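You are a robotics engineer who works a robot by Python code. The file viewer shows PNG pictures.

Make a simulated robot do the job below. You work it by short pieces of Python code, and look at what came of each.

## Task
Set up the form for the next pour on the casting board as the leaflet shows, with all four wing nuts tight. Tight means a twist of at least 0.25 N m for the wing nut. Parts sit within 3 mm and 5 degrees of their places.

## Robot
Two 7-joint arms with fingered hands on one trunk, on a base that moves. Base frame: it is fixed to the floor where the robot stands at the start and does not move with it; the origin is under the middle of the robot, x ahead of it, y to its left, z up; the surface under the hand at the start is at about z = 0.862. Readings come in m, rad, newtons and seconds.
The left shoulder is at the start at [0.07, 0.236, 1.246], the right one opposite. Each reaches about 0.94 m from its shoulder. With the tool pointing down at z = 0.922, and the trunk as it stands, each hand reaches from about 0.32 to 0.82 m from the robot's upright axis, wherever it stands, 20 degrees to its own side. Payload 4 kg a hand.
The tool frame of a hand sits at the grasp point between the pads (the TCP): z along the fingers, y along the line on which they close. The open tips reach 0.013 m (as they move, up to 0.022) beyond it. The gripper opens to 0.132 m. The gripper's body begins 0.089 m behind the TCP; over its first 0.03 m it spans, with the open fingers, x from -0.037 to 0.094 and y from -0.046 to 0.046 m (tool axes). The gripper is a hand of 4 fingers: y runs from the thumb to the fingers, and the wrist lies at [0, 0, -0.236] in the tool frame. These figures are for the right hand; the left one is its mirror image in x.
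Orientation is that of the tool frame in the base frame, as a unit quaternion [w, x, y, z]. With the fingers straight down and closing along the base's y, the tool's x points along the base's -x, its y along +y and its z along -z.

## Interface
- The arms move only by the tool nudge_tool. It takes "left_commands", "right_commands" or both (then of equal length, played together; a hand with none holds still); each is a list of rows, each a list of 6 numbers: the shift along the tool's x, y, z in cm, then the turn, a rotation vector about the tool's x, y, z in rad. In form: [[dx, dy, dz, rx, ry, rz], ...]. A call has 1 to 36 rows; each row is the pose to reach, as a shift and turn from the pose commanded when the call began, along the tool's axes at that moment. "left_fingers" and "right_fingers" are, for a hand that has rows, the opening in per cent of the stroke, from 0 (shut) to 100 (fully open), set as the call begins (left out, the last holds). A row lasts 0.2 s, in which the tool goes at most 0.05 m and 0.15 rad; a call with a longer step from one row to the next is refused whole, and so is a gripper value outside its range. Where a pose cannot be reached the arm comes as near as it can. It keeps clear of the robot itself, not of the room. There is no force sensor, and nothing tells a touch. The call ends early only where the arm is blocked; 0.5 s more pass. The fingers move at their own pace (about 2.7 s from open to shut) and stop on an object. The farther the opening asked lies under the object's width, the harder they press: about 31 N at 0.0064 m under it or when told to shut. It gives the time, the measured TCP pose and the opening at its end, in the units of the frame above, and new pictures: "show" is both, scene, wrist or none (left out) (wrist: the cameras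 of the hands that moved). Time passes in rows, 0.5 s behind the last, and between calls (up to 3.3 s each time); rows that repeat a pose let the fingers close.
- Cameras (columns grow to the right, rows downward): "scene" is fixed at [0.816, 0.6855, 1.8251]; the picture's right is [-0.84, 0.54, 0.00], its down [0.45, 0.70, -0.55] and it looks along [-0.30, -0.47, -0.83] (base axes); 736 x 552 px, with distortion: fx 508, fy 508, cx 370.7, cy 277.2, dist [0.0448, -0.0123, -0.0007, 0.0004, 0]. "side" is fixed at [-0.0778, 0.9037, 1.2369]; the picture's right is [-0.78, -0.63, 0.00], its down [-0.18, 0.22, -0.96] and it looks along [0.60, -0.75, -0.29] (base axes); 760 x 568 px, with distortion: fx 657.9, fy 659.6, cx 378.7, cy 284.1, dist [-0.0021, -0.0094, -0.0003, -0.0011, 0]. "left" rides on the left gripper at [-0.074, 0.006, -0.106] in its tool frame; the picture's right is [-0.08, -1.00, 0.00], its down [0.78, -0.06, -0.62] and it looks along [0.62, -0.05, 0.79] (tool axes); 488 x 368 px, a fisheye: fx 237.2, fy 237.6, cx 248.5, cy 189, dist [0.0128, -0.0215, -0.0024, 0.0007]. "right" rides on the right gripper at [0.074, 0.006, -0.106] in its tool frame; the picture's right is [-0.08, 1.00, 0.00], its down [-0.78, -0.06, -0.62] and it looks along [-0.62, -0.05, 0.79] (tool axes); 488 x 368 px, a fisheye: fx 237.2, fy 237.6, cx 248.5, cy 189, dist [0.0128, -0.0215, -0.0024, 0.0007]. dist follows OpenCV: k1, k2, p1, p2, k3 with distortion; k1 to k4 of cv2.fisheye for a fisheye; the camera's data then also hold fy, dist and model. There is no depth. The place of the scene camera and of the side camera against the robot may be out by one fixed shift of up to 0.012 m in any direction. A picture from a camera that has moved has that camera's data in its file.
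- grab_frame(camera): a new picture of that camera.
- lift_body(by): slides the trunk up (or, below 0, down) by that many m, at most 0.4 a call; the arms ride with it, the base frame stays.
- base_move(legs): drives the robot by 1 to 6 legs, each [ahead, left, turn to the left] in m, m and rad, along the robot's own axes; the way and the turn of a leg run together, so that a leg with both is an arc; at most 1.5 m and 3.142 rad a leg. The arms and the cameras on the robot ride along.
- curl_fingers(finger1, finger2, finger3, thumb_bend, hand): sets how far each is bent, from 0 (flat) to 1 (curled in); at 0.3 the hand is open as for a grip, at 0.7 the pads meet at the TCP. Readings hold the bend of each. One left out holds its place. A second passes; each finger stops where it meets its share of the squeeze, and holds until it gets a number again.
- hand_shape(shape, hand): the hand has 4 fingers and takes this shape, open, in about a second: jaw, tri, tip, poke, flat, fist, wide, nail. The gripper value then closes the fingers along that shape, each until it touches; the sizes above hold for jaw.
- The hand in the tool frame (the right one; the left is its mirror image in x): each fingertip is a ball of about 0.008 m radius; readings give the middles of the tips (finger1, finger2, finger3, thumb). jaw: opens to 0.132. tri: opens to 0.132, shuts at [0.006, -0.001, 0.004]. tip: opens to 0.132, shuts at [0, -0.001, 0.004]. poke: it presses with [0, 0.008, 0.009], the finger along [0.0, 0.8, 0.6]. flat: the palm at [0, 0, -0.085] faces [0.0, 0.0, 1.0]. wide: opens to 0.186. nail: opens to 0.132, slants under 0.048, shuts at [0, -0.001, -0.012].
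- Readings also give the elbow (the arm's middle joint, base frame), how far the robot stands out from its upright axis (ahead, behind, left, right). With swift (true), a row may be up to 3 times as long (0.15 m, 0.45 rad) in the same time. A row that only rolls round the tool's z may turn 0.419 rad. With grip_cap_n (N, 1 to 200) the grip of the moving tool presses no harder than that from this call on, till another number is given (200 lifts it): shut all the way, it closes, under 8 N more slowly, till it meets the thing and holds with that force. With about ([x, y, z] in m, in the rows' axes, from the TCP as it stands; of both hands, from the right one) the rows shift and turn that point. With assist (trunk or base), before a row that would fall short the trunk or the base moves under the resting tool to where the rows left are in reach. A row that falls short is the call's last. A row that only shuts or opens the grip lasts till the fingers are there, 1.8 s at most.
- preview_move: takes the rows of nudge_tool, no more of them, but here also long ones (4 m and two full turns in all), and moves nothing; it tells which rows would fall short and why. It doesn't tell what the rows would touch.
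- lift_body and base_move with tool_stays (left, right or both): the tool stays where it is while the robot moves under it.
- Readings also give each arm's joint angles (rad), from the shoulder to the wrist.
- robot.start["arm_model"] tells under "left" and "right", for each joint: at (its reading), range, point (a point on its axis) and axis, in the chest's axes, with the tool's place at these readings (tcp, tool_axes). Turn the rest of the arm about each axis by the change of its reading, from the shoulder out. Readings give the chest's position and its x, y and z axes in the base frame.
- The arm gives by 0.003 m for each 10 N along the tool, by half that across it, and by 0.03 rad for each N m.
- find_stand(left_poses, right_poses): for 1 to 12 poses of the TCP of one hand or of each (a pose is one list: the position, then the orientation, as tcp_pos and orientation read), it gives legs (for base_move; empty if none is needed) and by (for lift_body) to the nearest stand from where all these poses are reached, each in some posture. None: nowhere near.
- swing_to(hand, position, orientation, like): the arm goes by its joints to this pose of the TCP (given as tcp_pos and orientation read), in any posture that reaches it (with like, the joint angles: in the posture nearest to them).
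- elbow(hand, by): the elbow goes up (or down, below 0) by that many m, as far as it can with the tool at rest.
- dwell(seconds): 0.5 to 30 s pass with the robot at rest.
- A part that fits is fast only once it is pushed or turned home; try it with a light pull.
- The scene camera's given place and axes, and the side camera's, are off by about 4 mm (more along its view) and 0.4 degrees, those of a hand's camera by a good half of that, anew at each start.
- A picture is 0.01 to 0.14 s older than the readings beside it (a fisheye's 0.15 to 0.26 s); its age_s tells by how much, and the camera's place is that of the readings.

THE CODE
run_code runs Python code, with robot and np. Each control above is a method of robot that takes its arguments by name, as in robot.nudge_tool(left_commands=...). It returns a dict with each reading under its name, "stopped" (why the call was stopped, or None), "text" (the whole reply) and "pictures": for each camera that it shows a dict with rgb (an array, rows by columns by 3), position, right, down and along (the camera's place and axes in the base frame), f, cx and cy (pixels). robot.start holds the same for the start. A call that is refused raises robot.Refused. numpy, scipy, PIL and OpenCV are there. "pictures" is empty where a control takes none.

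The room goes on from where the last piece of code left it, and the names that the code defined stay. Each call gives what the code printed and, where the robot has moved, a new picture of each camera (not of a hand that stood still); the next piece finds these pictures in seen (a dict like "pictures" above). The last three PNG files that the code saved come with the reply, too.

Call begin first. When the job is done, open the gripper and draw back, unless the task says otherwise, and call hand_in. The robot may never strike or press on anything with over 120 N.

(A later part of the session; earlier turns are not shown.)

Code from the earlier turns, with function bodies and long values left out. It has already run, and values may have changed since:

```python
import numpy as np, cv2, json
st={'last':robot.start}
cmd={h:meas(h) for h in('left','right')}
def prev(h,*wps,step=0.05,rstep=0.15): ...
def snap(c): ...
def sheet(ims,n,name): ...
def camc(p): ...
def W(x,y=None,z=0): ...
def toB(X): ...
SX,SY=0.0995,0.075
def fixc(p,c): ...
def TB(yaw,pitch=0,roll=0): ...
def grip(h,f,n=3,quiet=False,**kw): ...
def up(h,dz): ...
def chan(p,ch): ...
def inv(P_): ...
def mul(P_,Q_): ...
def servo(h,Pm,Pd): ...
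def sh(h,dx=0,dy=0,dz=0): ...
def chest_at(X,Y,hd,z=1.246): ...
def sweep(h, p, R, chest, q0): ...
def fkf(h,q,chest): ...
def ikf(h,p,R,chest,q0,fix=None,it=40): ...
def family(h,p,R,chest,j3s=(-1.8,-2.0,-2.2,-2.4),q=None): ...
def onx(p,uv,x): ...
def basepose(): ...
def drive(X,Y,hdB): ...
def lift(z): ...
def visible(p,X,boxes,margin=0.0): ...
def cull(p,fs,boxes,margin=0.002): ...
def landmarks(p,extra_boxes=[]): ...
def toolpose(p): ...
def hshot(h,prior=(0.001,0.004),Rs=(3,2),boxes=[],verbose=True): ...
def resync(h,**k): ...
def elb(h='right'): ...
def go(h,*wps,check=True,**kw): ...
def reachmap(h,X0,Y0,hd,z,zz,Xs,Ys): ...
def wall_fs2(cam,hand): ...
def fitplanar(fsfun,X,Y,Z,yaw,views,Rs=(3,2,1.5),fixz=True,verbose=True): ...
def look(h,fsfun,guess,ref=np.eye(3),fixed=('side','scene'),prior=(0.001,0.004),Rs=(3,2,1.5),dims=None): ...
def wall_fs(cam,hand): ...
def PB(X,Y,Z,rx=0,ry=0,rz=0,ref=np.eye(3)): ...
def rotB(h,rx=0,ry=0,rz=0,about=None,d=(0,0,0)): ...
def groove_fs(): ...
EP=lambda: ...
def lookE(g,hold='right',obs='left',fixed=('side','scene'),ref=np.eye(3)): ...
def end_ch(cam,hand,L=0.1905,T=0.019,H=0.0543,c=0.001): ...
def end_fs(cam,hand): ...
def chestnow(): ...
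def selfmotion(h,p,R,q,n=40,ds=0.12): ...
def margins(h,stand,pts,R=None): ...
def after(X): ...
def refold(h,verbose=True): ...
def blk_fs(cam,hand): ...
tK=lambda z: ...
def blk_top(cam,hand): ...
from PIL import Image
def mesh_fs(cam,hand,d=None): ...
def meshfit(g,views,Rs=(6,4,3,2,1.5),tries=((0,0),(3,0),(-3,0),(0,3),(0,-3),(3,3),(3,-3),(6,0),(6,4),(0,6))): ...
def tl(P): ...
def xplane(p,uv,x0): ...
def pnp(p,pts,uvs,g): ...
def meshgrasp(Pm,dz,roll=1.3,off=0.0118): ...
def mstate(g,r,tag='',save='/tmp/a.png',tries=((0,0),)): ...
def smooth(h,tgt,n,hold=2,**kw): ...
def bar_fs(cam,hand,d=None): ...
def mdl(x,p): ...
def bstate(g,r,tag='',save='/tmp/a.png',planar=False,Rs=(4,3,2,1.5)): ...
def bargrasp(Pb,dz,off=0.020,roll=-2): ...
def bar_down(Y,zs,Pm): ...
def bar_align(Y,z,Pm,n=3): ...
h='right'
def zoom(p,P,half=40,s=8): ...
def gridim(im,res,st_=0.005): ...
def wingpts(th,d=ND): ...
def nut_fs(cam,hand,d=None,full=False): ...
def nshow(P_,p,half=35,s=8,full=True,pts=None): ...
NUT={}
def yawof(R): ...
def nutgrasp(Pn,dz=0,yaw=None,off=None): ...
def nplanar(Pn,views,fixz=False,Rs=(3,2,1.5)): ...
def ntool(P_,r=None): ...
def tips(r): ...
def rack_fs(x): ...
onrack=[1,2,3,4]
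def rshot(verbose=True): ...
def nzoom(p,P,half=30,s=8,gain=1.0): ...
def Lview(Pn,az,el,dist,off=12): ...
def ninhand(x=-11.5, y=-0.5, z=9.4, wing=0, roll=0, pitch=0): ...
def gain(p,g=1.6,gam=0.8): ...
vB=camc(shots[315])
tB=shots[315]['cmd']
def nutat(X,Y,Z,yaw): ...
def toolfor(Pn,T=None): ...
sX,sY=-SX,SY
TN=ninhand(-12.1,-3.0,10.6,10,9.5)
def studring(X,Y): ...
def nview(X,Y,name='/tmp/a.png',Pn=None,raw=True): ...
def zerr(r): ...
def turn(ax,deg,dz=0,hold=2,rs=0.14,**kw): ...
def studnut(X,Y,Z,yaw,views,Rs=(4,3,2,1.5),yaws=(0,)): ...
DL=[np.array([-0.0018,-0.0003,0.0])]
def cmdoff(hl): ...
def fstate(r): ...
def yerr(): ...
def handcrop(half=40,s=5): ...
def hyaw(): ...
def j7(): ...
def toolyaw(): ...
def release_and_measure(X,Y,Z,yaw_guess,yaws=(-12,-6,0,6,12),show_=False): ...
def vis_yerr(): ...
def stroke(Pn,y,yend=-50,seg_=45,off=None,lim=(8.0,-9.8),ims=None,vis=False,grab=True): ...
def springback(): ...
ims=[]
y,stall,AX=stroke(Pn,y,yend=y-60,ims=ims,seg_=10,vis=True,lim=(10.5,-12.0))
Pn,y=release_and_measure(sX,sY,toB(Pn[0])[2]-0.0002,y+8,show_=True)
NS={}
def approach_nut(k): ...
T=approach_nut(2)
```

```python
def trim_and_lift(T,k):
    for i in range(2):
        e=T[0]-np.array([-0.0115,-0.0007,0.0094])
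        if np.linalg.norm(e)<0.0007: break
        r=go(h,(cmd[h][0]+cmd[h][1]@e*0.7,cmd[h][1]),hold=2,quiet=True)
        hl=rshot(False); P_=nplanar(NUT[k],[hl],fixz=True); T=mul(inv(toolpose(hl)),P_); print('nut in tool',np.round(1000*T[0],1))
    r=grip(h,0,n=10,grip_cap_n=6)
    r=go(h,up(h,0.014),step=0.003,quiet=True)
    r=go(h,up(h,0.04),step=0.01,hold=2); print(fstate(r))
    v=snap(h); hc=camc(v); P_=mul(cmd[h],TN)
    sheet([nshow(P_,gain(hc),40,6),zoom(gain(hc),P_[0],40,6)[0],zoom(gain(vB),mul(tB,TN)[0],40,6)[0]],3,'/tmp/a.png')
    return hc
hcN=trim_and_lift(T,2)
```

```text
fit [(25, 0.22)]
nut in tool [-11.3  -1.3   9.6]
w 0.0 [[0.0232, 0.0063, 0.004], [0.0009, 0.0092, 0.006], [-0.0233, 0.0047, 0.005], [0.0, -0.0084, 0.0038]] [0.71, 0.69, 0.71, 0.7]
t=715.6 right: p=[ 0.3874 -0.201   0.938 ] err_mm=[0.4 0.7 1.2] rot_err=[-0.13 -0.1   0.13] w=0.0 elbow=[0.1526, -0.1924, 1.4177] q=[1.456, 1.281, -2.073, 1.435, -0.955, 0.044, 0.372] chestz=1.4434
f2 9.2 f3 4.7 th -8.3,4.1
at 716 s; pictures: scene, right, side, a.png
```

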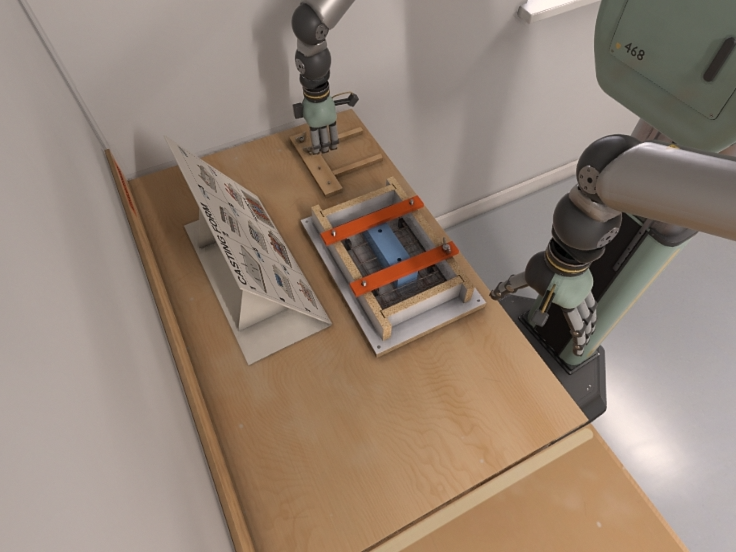

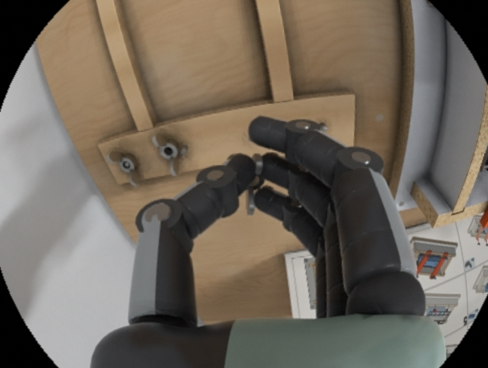

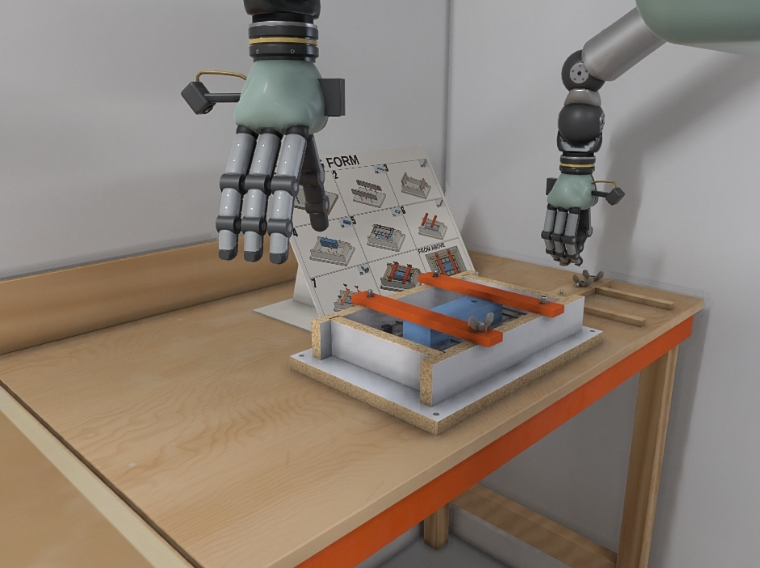

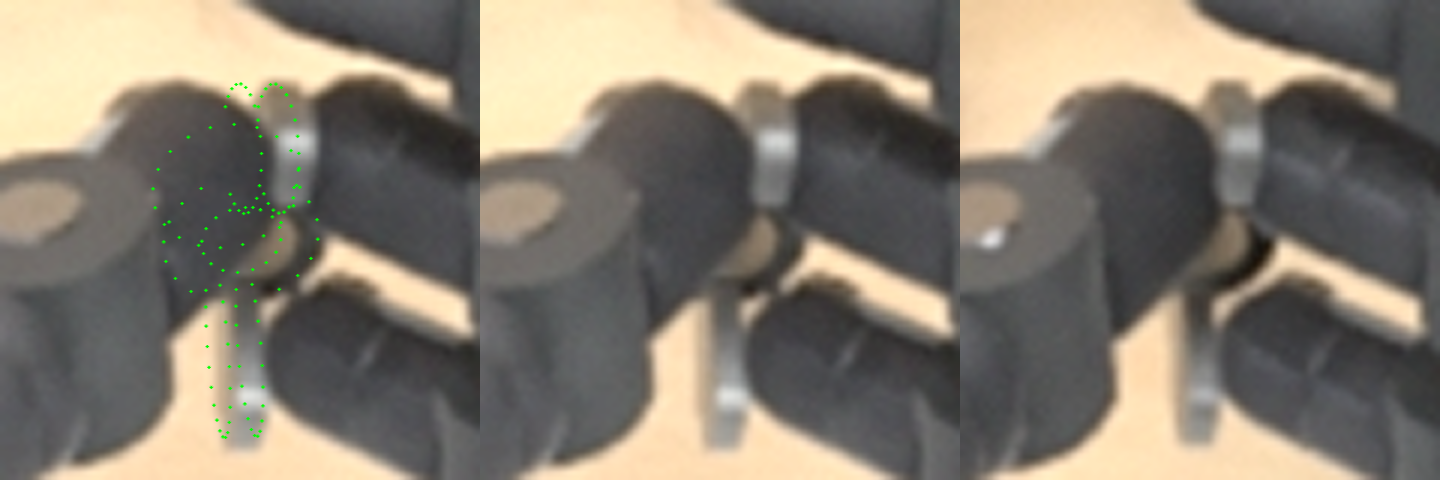

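```python
TN=ninhand(-12.2,-2.2,10.6,11.5,10.3)
def carry_to(X,Y,yawn=206):
    c=toB(cmd[h][0]); y0=toolyaw()
    wps=[(W(c[0],c[1]+0.02,0.13),TB(y0+15)),(W(0.0,-0.17,0.14),TB(90)),toolfor(nutat(X,Y,0.13,165)),toolfor(nutat(X,Y,0.098,yawn))]
    t=prev(h,*wps[:2])['text']; assert 'every row' in t,t
    go(h,*wps[:2],step=0.025,rstep=0.12,quiet=True); elb()
    r=go(h,*wps[2:],step=0.02,rstep=0.12,hold=3); print(fstate(r)); elb()
def nut_align(X,Y,z,n=4,bias=(0.2,0.3)):
    for i in range(n+1):
        hl=hshot(h,verbose=False); P_=mul(toolpose(hl),TN); e=toB(P_[0])*1000-[X*1000+bias[0],Y*1000+bias[1],z]; print(' off',np.round(e,2),hl['fit'])
        if (np.hypot(e[0],e[1])<0.45 and abs(e[2])<1.0) or i==n: return e
        go(h,sh(h,-0.7*e[0],-0.7*e[1],-0.9*e[2]),step=0.004,hold=3,quiet=True)
sX,sY=SX,-SY; onrack.remove(2)
carry_to(sX,sY)
e=nut_align(sX,sY,89.5)
Pn,hl,sd,sc_=nview(sX,sY)
```

```text
elbow B [-0.1934 -0.3449  0.5645] gap 0.151
t=723.5 right: p=[0.5129 0.0622 0.9788] err_mm=[-0.6  0.2  1.6] rot_err=[-0.08  0.07 -0.19] w=0.0 elbow=[0.3241, -0.0538, 1.4491] q=[1.644, 0.616, -2.211, 1.574, -1.073, -0.094, -2.745] chestz=1.4437
f2 9.2 f3 5.4 th -8.3,4.1
   elbow B [-0.0675 -0.2014  0.5802] gap 0.295
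 off [-1.93  0.76  9.53] (138, 0.315506757004245)
 off [0.14 1.11 1.55] (156, 0.3230123921543609)
 off [0.19 0.06 0.05] (152, 0.3411930329802071)
472 (163, 0.3296861456022874) [-0.7  2.1  1.5] [-0.18 -0.06 -0.06]
nut [ 99.94 -74.58  89.6 ] rot(B) [-0.17 -0.08  0.  ]
 yaw -154.1 off [0.44 0.42]
at 726 s; pictures: scene, right, side, a.png
```

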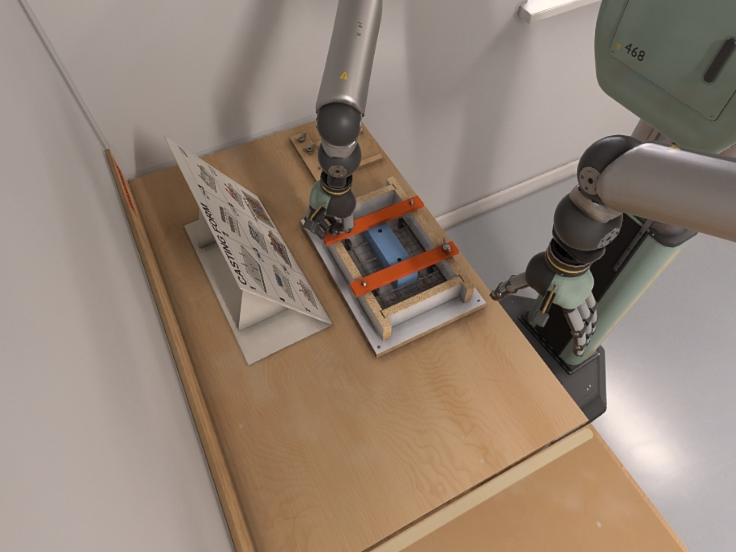

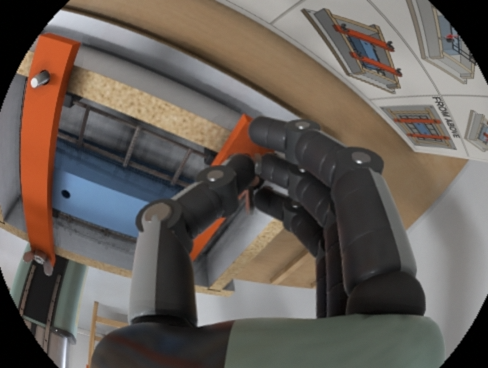

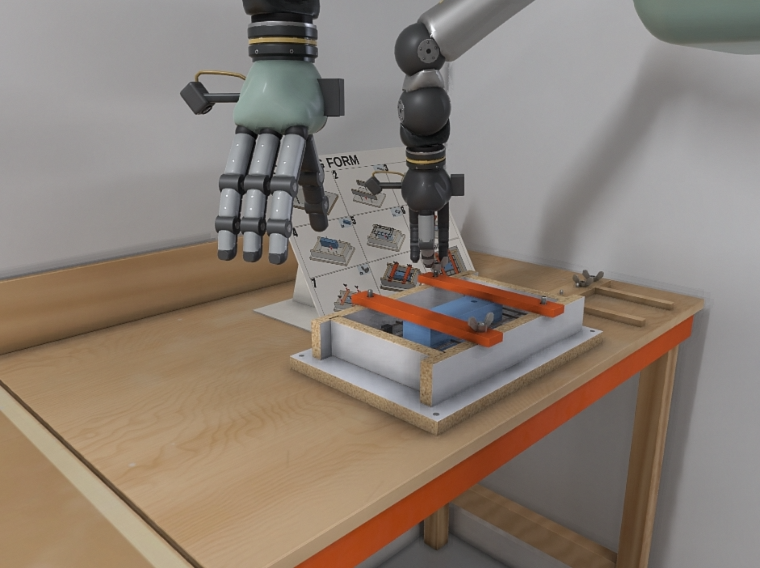

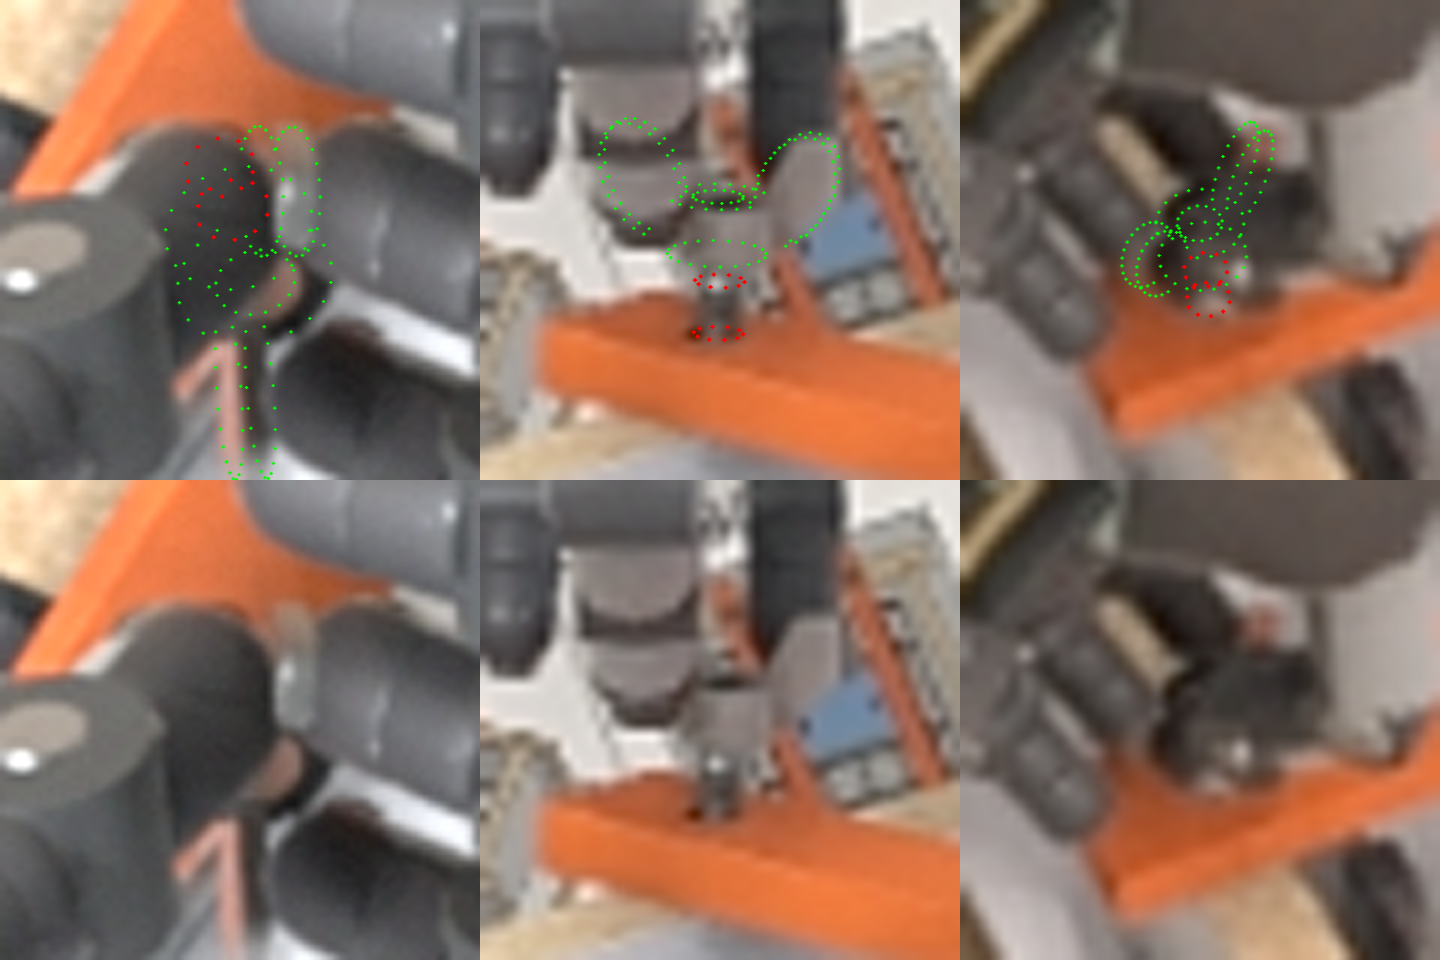

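```python
def press_down(X,Y,zs,d0=(0,0)):
    hl=hshot(h,verbose=False); P_=mul(toolpose(hl),TN); z0=toB(P_[0])[2]*1000; c0=toB(cmd[h][0])[2]*1000
    for i,z in enumerate(zs):
        dz=(z-z0)-(toB(cmd[h][0])[2]*1000-c0)
        r=go(h,sh(h,*(d0 if i==0 else (0,0)),dz),step=0.001,hold=2,quiet=True)
        hl=hshot(h,verbose=False); P_=mul(toolpose(hl),TN); e=toB(P_[0])*1000-[X*1000,Y*1000,z]
        print(z,'off',np.round(e,2),fstate(r))
        if e[2]>1.7: print('lag'); return z
    return z
z=press_down(sX,sY,[87,85,83.5,82],d0=(0.25,0.25))
Pn,hl,sd,sc_=nview(sX,sY)
```

```text
87 off [ 0.2   0.61 -0.92] f2 9.2 f3 5.4 th -7.4,4.1
85 off [ 0.07  0.32 -0.46] f2 9.2 f3 5.4 th -7.4,4.1
83.5 off [0.73 0.25 0.71] f2 9.2 f3 5.4 th -7.4,4.1
82 off [0.82 0.49 0.92] f2 7.6 f3 5.4 th -9.2,4.7
480 (153, 0.3974579308741577) [-0.6  2.3  1.7] [-0.23 -0.06 -0.1 ]
nut [100.23 -74.2   82.34] rot(B) [-0.22 -0.08  0.  ]
 yaw -154.1 off [0.73 0.8 ]
at 730 s; pictures: scene, right, side, a.png
```

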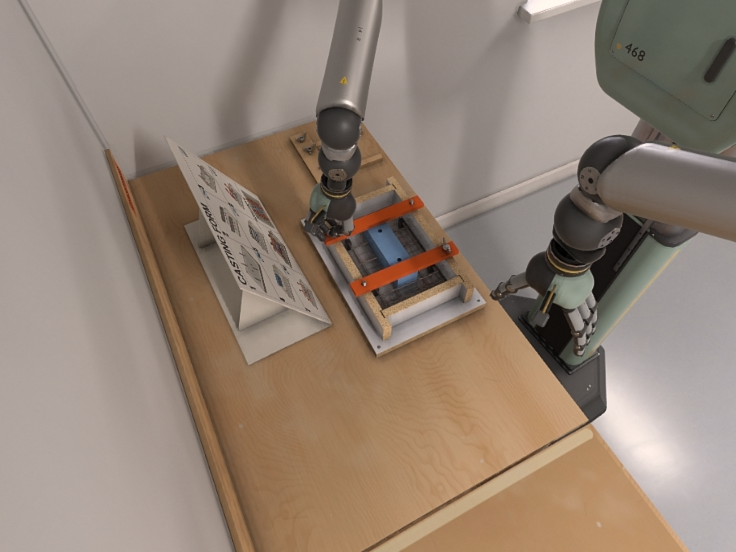

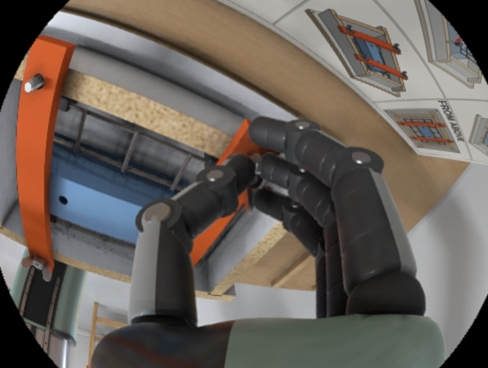

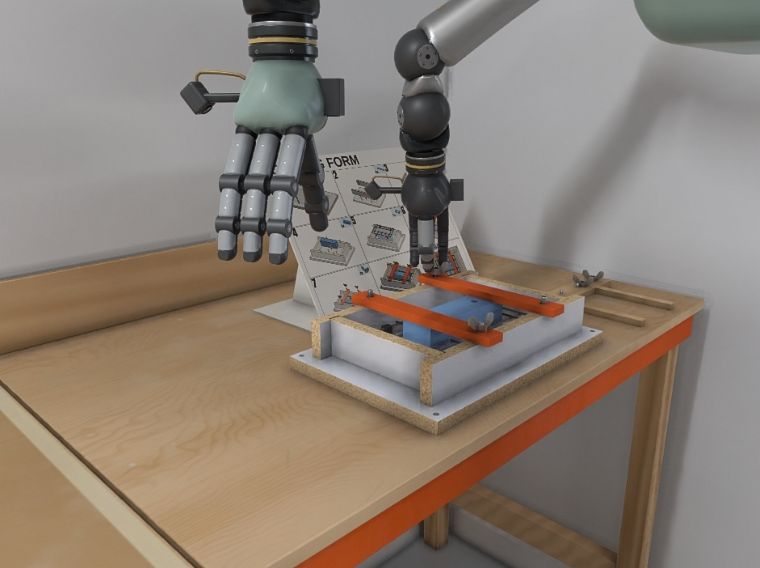

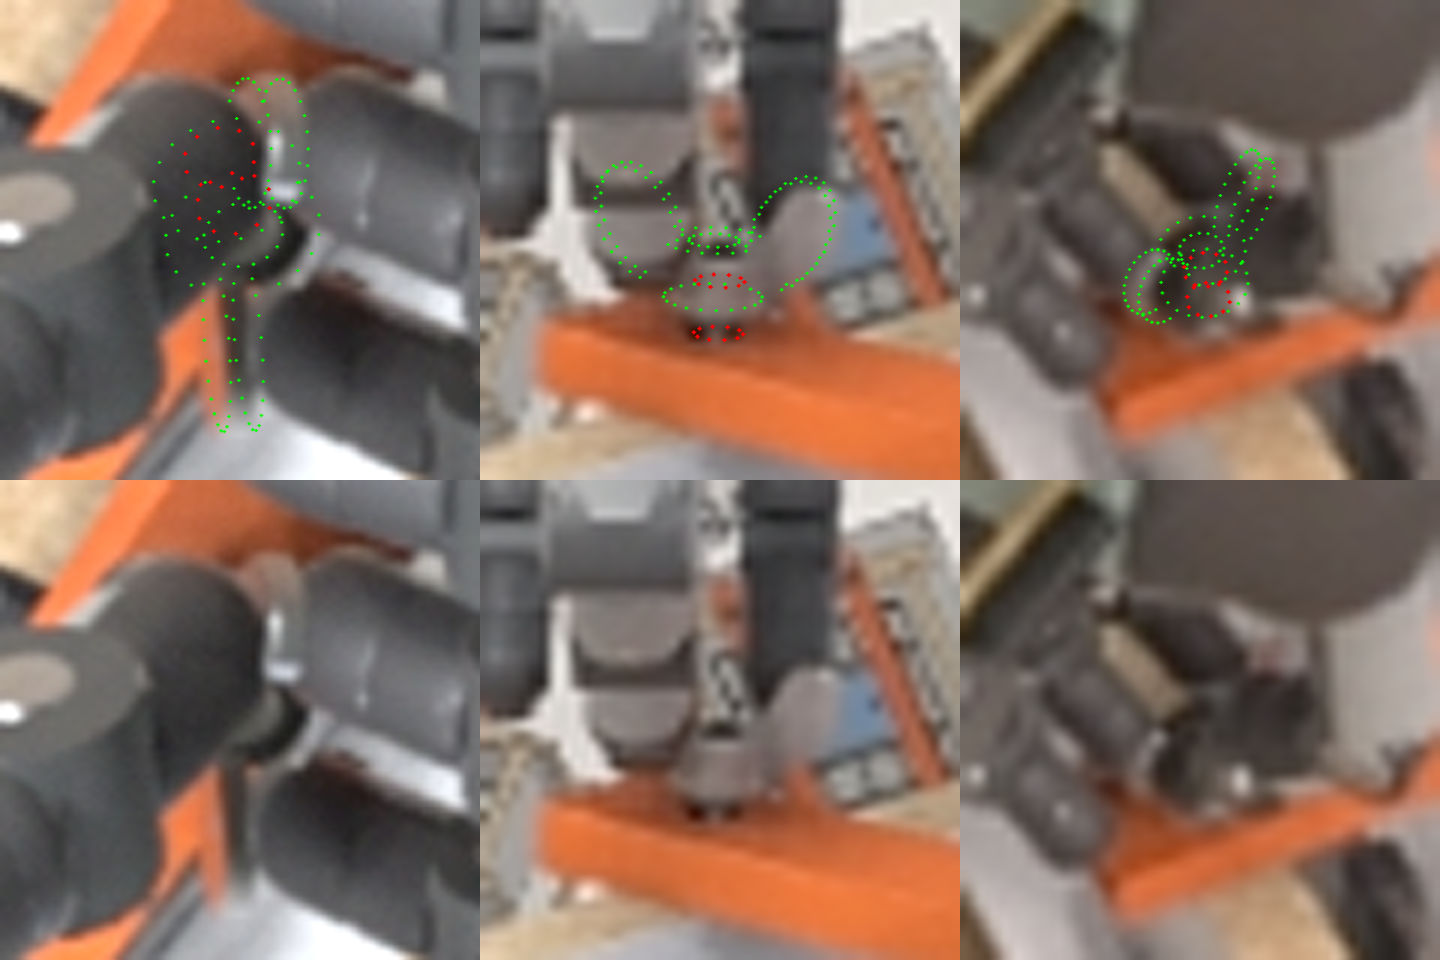

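```python
def first_turn(X,Y,press=0.7):
    go(h,sh(h,0,0,-press),quiet=True); AX=mul(cmd[h],TN)[0]
    tot=min(300,np.degrees(2.4-j7())); print('turn',round(tot))
    for i in range(3):
        r=turn(AX,-tot/3,-tot/3/360*1.4,quiet=True); print(fstate(r),'j7',j7()); zerr(r)
    hl=hshot(h,verbose=False); z0=toB(toolpose(hl)[0])[2]
    r=go(h,sh(h,0,0,3.5),step=0.0012,hold=2,quiet=True); hl=hshot(h,verbose=False); print('rise on 3.5 mm pull',round(1000*(toB(toolpose(hl)[0])[2]-z0),2),fstate(r))
    go(h,sh(h,0,0,-2),quiet=True)
    return toolyaw()-10+4
def toolyaw():
    y=(yawof(cmd[h][1])+180)%360; est=YN[0]-np.degrees(j7())
    return y+360*np.round((est-y)/360)
YN=[75.]
y=first_turn(sX,sY); print(y, toolyaw()+np.degrees(j7())); elb()
Pn,hl,sd,sc_=nview(sX,sY)
```

```text
turn 296
f2 7.5 f3 6.0 th -9.2,4.7 j7 -1.367
cmdZ nut 79.3 vis-cmd [-1.3  0.8  1.6] read-cmd [-1.3  1.4  1.2] w 0.0 [[7.5, 6.5], [6.0, 4.2], [-9.2, 4.7]]
f2 7.5 f3 7.3 th -9.2,4.7 j7 0.253
cmdZ nut 79.0 vis-cmd [-1.9 -0.7  1.7] read-cmd [-0.9  0.6  1.7] w 0.0 [[7.5, 6.5], [7.3, 5.5], [-9.2, 4.7]]
f2 7.5 f3 5.3 th -9.2,4.7 j7 2.087
cmdZ nut 78.6 vis-cmd [-1.3  0.1  0.7] read-cmd [0.2 1.8 1.1] w 0.0 [[7.5, 6.5], [5.3, 4.1], [-9.2, 4.7]]
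rise on 3.5 mm pull 1.09 f2 7.5 f3 5.3 th -9.2,4.7
-84.2694263255562 41.53604863629896
   elbow B [-0.1422 -0.2748  0.4595] gap 0.221
488 (112, 0.2714818522743589) [-1.6  0.5  0. ] [-0.2   0.01  0.08]
nut [ 99.54 -76.02  80.42] rot(B) [-0.2  -0.01  0.  ]
 yaw -89.5 off [ 0.04 -1.02]
at 741 s; pictures: scene, right, side, a.png
```

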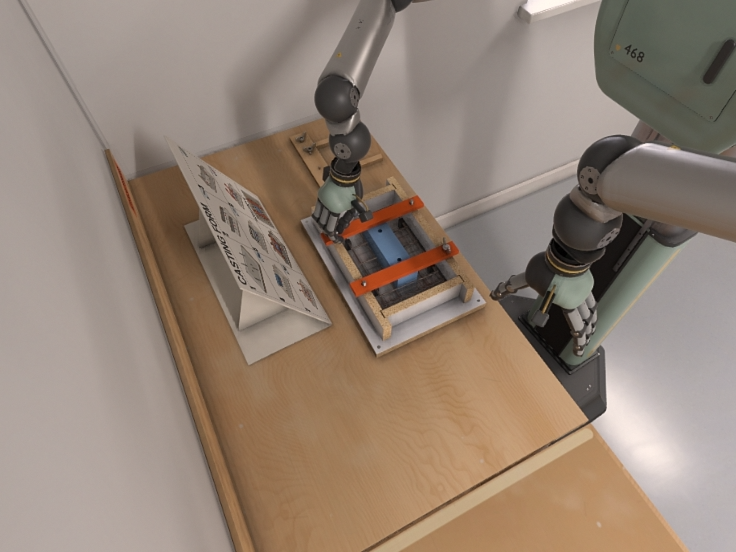

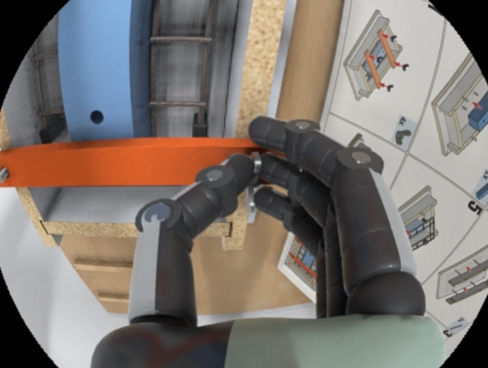

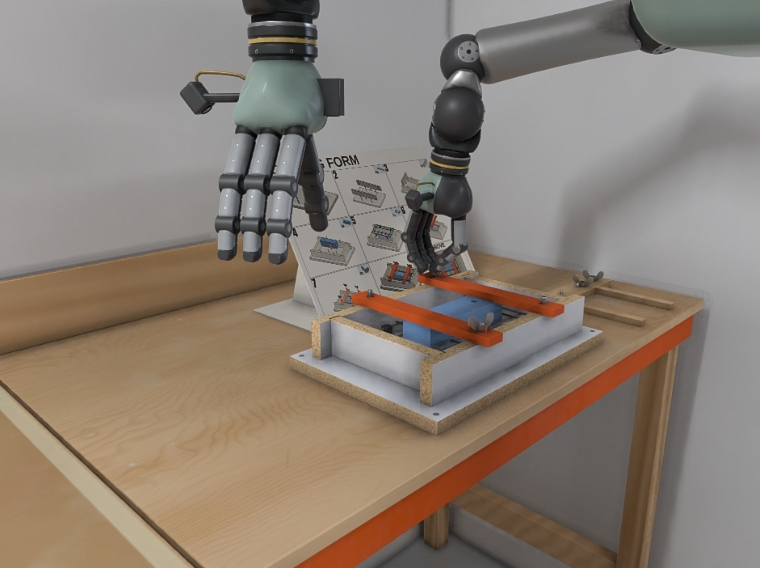

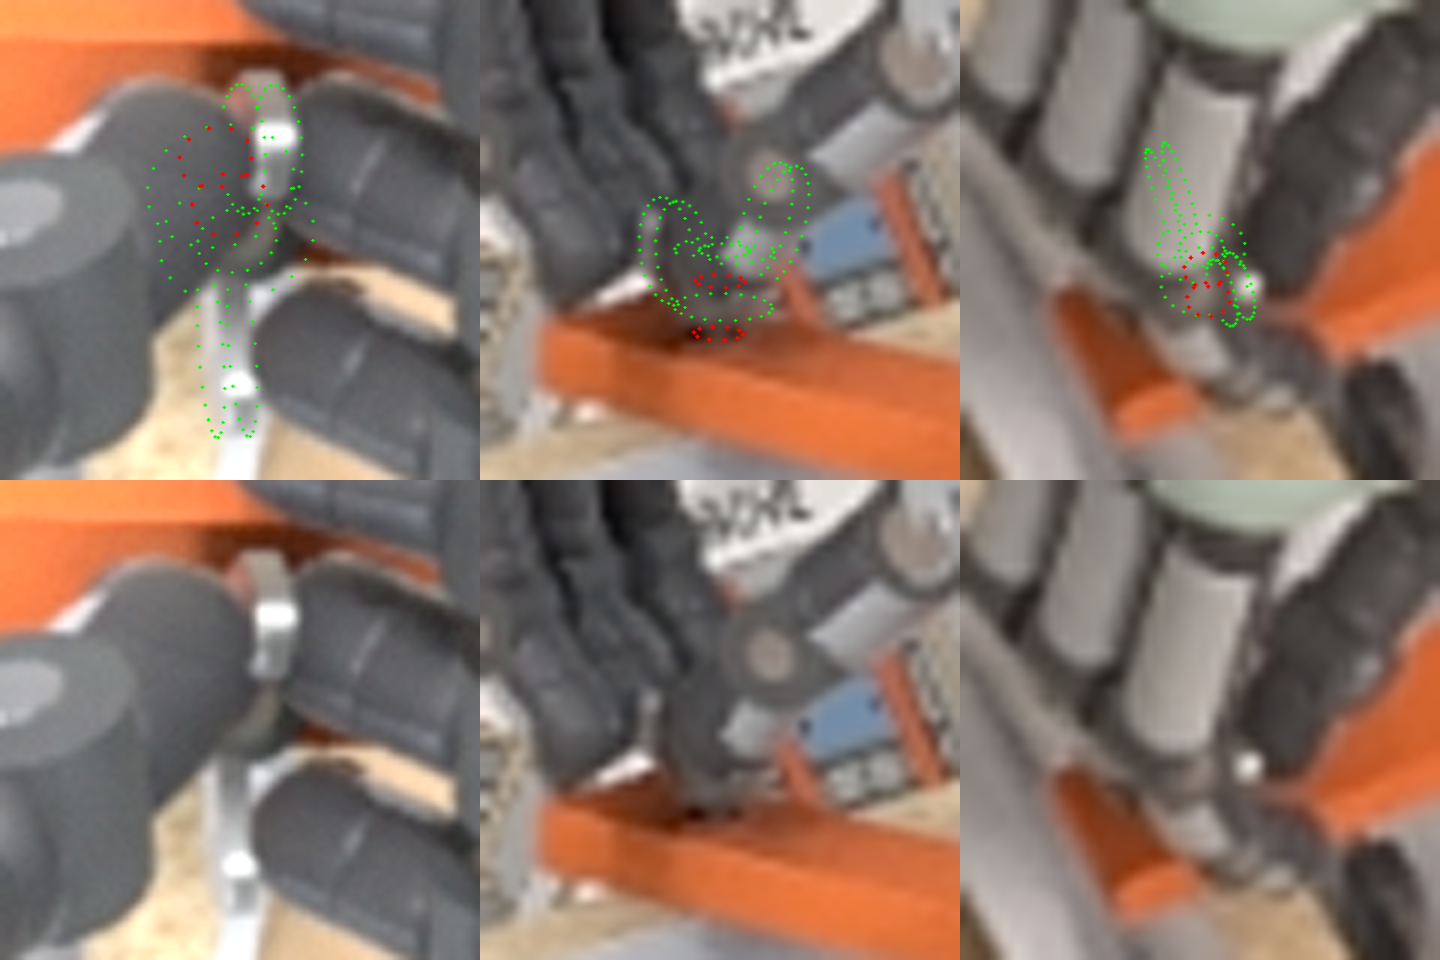

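```python
def release_and_measure(X,Y,Z,yaw_guess,ylo,yaws=(-12,-6,0,6,12),show_=False):
    r=grip(h,30,n=4,quiet=True,grip_cap_n=200)
    y0=toolyaw(); gy=(yaw_guess-ylo)%180+ylo
    Pn=nutat(X,Y,Z,gy); dl=np.mean(DL[-4:],0)
    def at(y): g=nutgrasp(Pn,0.022,yaw=y); return (g[0]+dl,g[1])
    go(h,up(h,0.02),step=0.02,quiet=True)
    n=max(1,int(np.ceil(abs(gy-y0)/80)))
    r=go(h,*[at(y0+(gy-y0)*k/n) for k in range(1,n+1)],step=0.04,rstep=0.149,hold=3,quiet=True)
    hl=hshot(h,verbose=False); sd=fixc(snap('side'),'side')
    # the nut stands on the stud: use it to fix the hand's sideways offset as well
    Pn=studnut(X,Y,Z,gy,[hl,sd],yaws=yaws); cmdoff(hl)
    y=yawof(Pn[1]); y+=360*np.round((gy-y)/360)
    if show_: sheet([nshow(Pn,gain(hl,1.3),40,5),nshow(Pn,gain(sd,1.3),20,10)],2,'/tmp/b.png')
    return Pn,y
def stroke(Pn,y,yend=-50,seg_=45,off=None,lim=(8.0,-9.8),ims=None,vis=False,grab=True):
    dl=np.mean(DL[-4:],0); AX=Pn[0]+dl; out=[]
    if grab:
        g=nutgrasp(Pn,0.0005,yaw=y,off=off); g=(g[0]+dl,g[1])
        go(h,g,f=18,step=0.011,hold=1,quiet=True); r=grip(h,0,n=4,quiet=True); print(' grip',fstate(r),np.round(dl*1000,1))
    n=int(np.ceil((y-yend)/seg_)); d=(y-yend)/n
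    for i in range(n):
        r=turn(AX,-d,-d/360*1.25,quiet=True,hold=2 if vis else 1); y-=d; t=1000*np.array(r[h+'_fingertips'])
        s=''
        if vis: a,b=vis_yerr(); s=f'vis {a:.2f} {b}'
        print(' ',round(y),fstate(r),'yaw err',round(yerr(),2),s)
        if ims is not None: ims.append(handcrop())
        if t[2,1]>lim[0] or t[3,1]<lim[1]: return y,True,AX
    return y,False,AX
def rundown(X,Y,Z,y,yend,n):
    for k in range(n):
        Pn,y=release_and_measure(X,Y,Z,y,yend+115,show_=True); Z=toB(Pn[0])[2]
        y,stall,AX=stroke(Pn,y,yend=yend,seg_=60); y-=16; Z-=0.0006
        if stall: break
    return Pn,y,Z,stall
YN=[55.]; DL=[cmd[h][0]-toolpose(hl)[0]]; DL[0][2]=-0.0005
Pn,y,Z,stall=rundown(sX,sY,0.080,-89,-85,3); print(stall,j7())
```

```text
nut Z 79.34 yaw 92.4 score 86
 grip f2 9.6 f3 4.4 th -7.2,2.9 [ 0.6  0.3 -0.4]
  33 f2 9.6 f3 3.7 th -6.0,2.5 yaw err 0.04 
  -26 f2 9.6 f3 3.7 th -6.0,2.5 yaw err -0.19 
  -85 f2 9.6 f3 3.7 th -6.0,2.5 yaw err 0.13 
nut Z 78.79 yaw 79.6 score 71
 grip f2 9.8 f3 4.9 th -6.2,2.2 [ 0.5  0.2 -0.4]
  25 f2 9.8 f3 4.9 th -6.2,2.2 yaw err -0.12 
  -30 f2 9.2 f3 4.9 th -6.2,2.2 yaw err -0.0 
  -85 f2 9.2 f3 4.9 th -6.2,2.2 yaw err 0.29 
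nut Z 78.31 yaw 80.7 score 66
 grip f2 8.9 f3 4.1 th -7.0,1.8 [ 0.8  0.4 -0.6]
  25 f2 8.8 f3 3.1 th -7.0,1.8 yaw err 0.32 
  -30 f2 7.4 f3 3.1 th -7.0,1.8 yaw err -0.13 
  -85 f2 7.4 f3 3.1 th -7.0,1.8 yaw err 0.29 
False 2.199
at 792 s; pictures: scene, right, side, b.png
```

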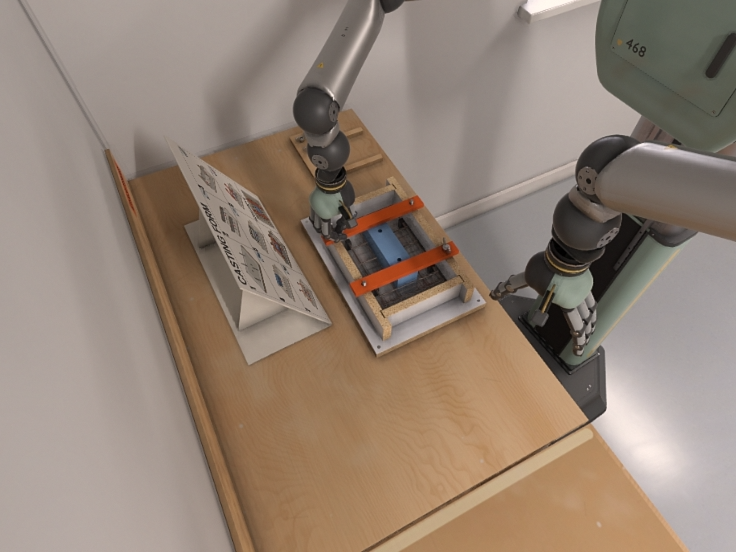

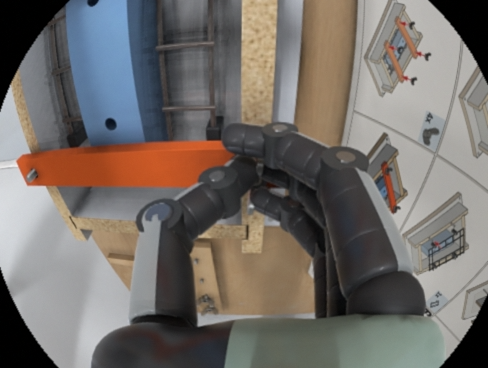

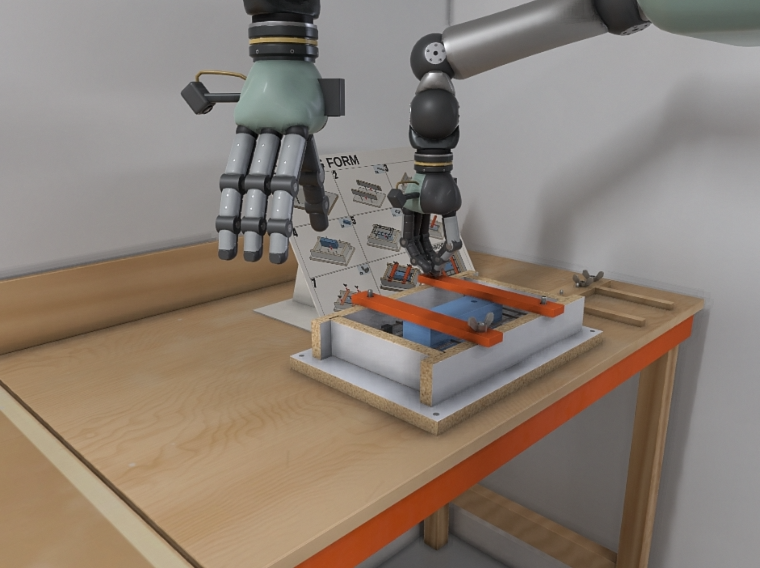

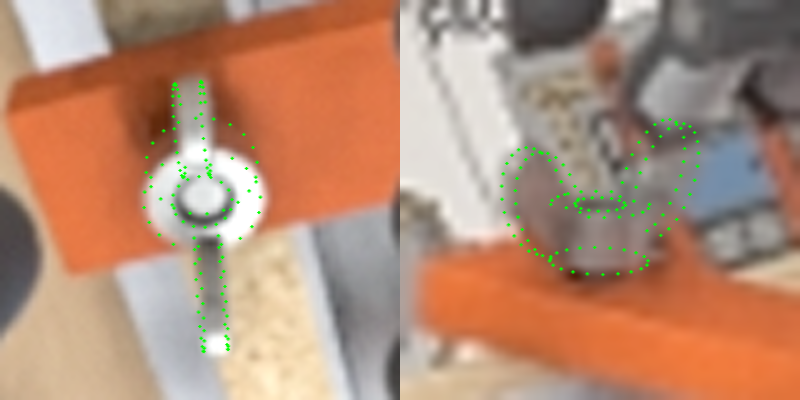

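```python
Pn,y,Z,stall=rundown(sX,sY,Z,y,-85,2); print(stall)
def fine(X,Y,Z,y,yend,seg_=15,lim=(9.0,-11.5),span=400):
    Pn,y=release_and_measure(X,Y,Z,y,yend+115,show_=True,yaws=(-8,0,8,16,24)); Z=toB(Pn[0])[2]; ims=[]
    y,stall,AX=stroke(Pn,y,yend=max(yend,y-span),seg_=seg_,vis=True,lim=lim,ims=ims); sheet(ims[-8:],4,'/tmp/a.png')
    return Pn,y,Z,stall
if not stall:
    Pn,y,Z,stall=fine(sX,sY,Z,y,-85); print(stall)
```

```text
nut Z 77.5 yaw 81.9 score 67
 grip f2 9.4 f3 4.1 th -5.4,2.5 [ 0.7  0.6 -0.6]
  26 f2 9.4 f3 2.7 th -5.4,2.5 yaw err 0.09 
  -29 f2 9.4 f3 2.7 th -5.4,2.5 yaw err -0.18 
  -85 f2 9.4 f3 2.7 th -5.1,2.0 yaw err -0.04 
nut Z 77.18 yaw 75.9 score 70
 grip f2 8.5 f3 3.5 th -7.2,1.9 [ 1.1  0.5 -0.8]
  22 f2 8.5 f3 2.6 th -7.2,1.9 yaw err -0.23 
  -31 f2 8.5 f3 4.6 th -5.7,2.4 yaw err -0.01 
  -85 f2 8.5 f3 4.6 th -5.7,2.4 yaw err -0.2 
False
nut Z 76.0 yaw 79.8 score 80
 grip f2 7.6 f3 5.7 th -8.2,3.1 [ 1.1  0.3 -0.8]
  65 f2 7.6 f3 3.9 th -6.5,2.6 yaw err 0.16 vis -0.02 [-0.7  0.3  0.1]
  50 f2 8.8 f3 3.8 th -6.0,1.9 yaw err -0.14 vis -0.19 [-0.7 -0.7  0.1]
  35 f2 8.8 f3 3.8 th -6.0,1.9 yaw err -0.14 vis -0.02 [-0.6 -0.7 -0.1]
  20 f2 8.8 f3 3.8 th -6.0,1.9 yaw err -0.1 vis -0.07 [-0.3 -0.1 -0.3]
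  5 f2 8.8 f3 3.8 th -6.0,1.9 yaw err -0.06 vis 0.08 [ 0.1 -0.5 -0.5]
  -10 f2 8.8 f3 3.8 th -6.0,1.9 yaw err -0.38 vis 0.00 [ 0.  -0.9 -0.7]
  -25 f2 8.8 f3 3.8 th -6.0,1.9 yaw err 0.1 vis 0.30 [-0.  -0.8 -0.9]
  -40 f2 8.8 f3 3.7 th -6.3,3.5 yaw err 0.03 vis 0.47 [-0.2  0.9  1. ]
  -55 f2 8.8 f3 3.7 th -6.3,3.5 yaw err 0.14 vis 0.62 [0.1 0.5 1.6]
  -70 f2 9.0 f3 3.7 th -6.3,3.5 yaw err 0.18 vis 0.14 [-1.4 -1.2  0.5]
  -85 f2 9.0 f3 3.7 th -6.3,3.5 yaw err -0.2 vis -0.16 [-1.4 -0.9  0.9]
False
at 849 s; pictures: scene, side, b.png, a.png
```

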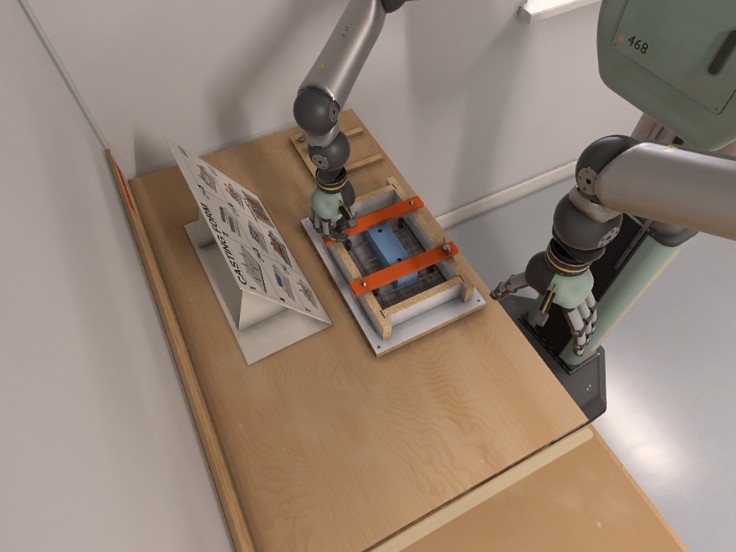

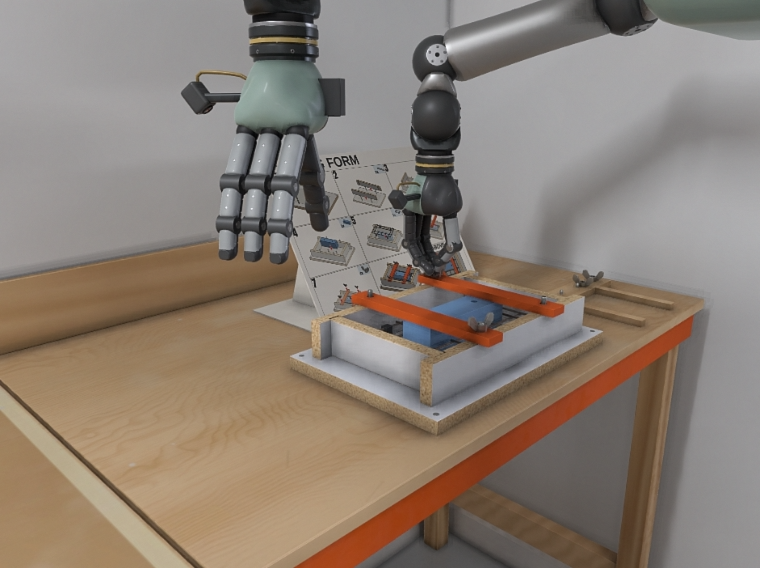

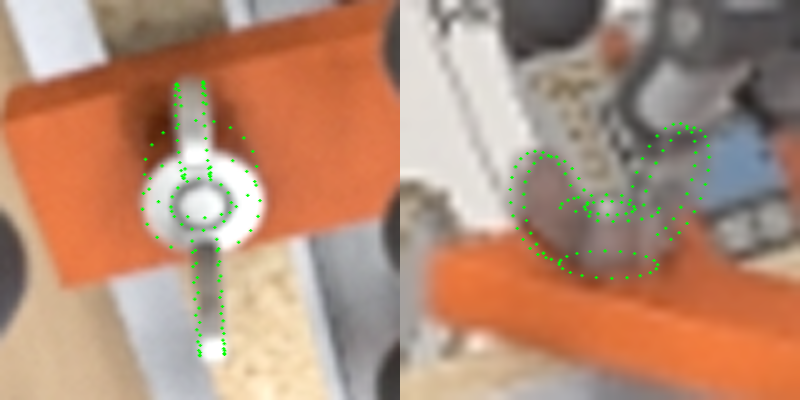

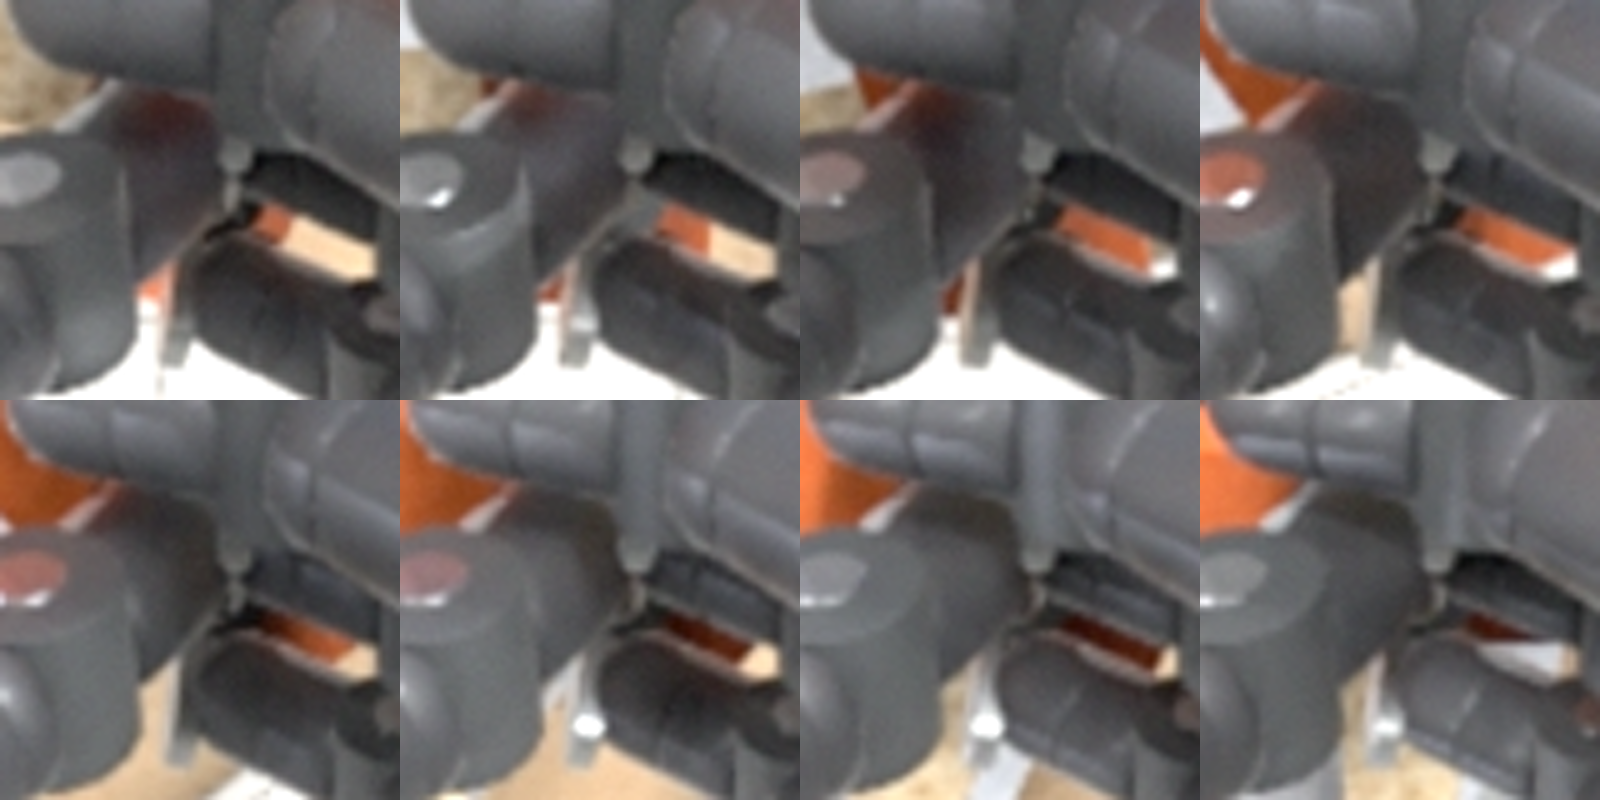

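```python
Pn,y,Z,stall=fine(sX,sY,Z-0.0003,y-14,-85); print(stall)
```

```text
nut Z 75.59 yaw 77.3 score 59
 grip f2 8.3 f3 5.4 th -7.2,2.0 [ 1.2 -0.  -0.6]
  63 f2 8.3 f3 5.4 th -7.2,2.0 yaw err -0.17 vis -0.24 [-0.6 -0.1  1.5]
  48 f2 8.6 f3 4.0 th -7.2,2.0 yaw err 0.06 vis -0.05 [-0.6 -1.   1.1]
  33 f2 8.6 f3 4.0 th -7.2,2.0 yaw err -0.1 vis -0.11 [-0.5 -0.8  0.8]
  18 f2 8.8 f3 4.0 th -7.2,2.0 yaw err -0.01 vis 0.23 [ 0.1 -0.2  0.7]
  4 f2 8.8 f3 4.0 th -7.2,2.0 yaw err 0.05 vis 0.23 [ 0.3 -0.5  0.4]
  -11 f2 8.6 f3 4.0 th -7.2,2.0 yaw err 0.18 vis 0.49 [ 0.3 -0.8  0.4]
  -26 f2 8.6 f3 4.9 th -7.2,2.0 yaw err 0.03 vis 0.40 [ 0.7 -0.9 -0.2]
  -41 f2 8.6 f3 5.6 th -7.2,2.0 yaw err 0.46 vis 0.39 [-0.5 -0.6 -0.3]
  -55 f2 8.6 f3 6.7 th -7.2,2.0 yaw err 0.19 vis 0.32 [-0.6 -0.6 -0.2]
  -70 f2 8.6 f3 6.7 th -7.2,2.0 yaw err 0.33 vis 0.18 [-1.9 -0.4  1.1]
  -85 f2 6.8 f3 7.3 th -7.6,2.4 yaw err 0.61 vis 0.81 [-1.  -1.9  1.3]
False
at 871 s; pictures: scene, side, b.png, a.png
```

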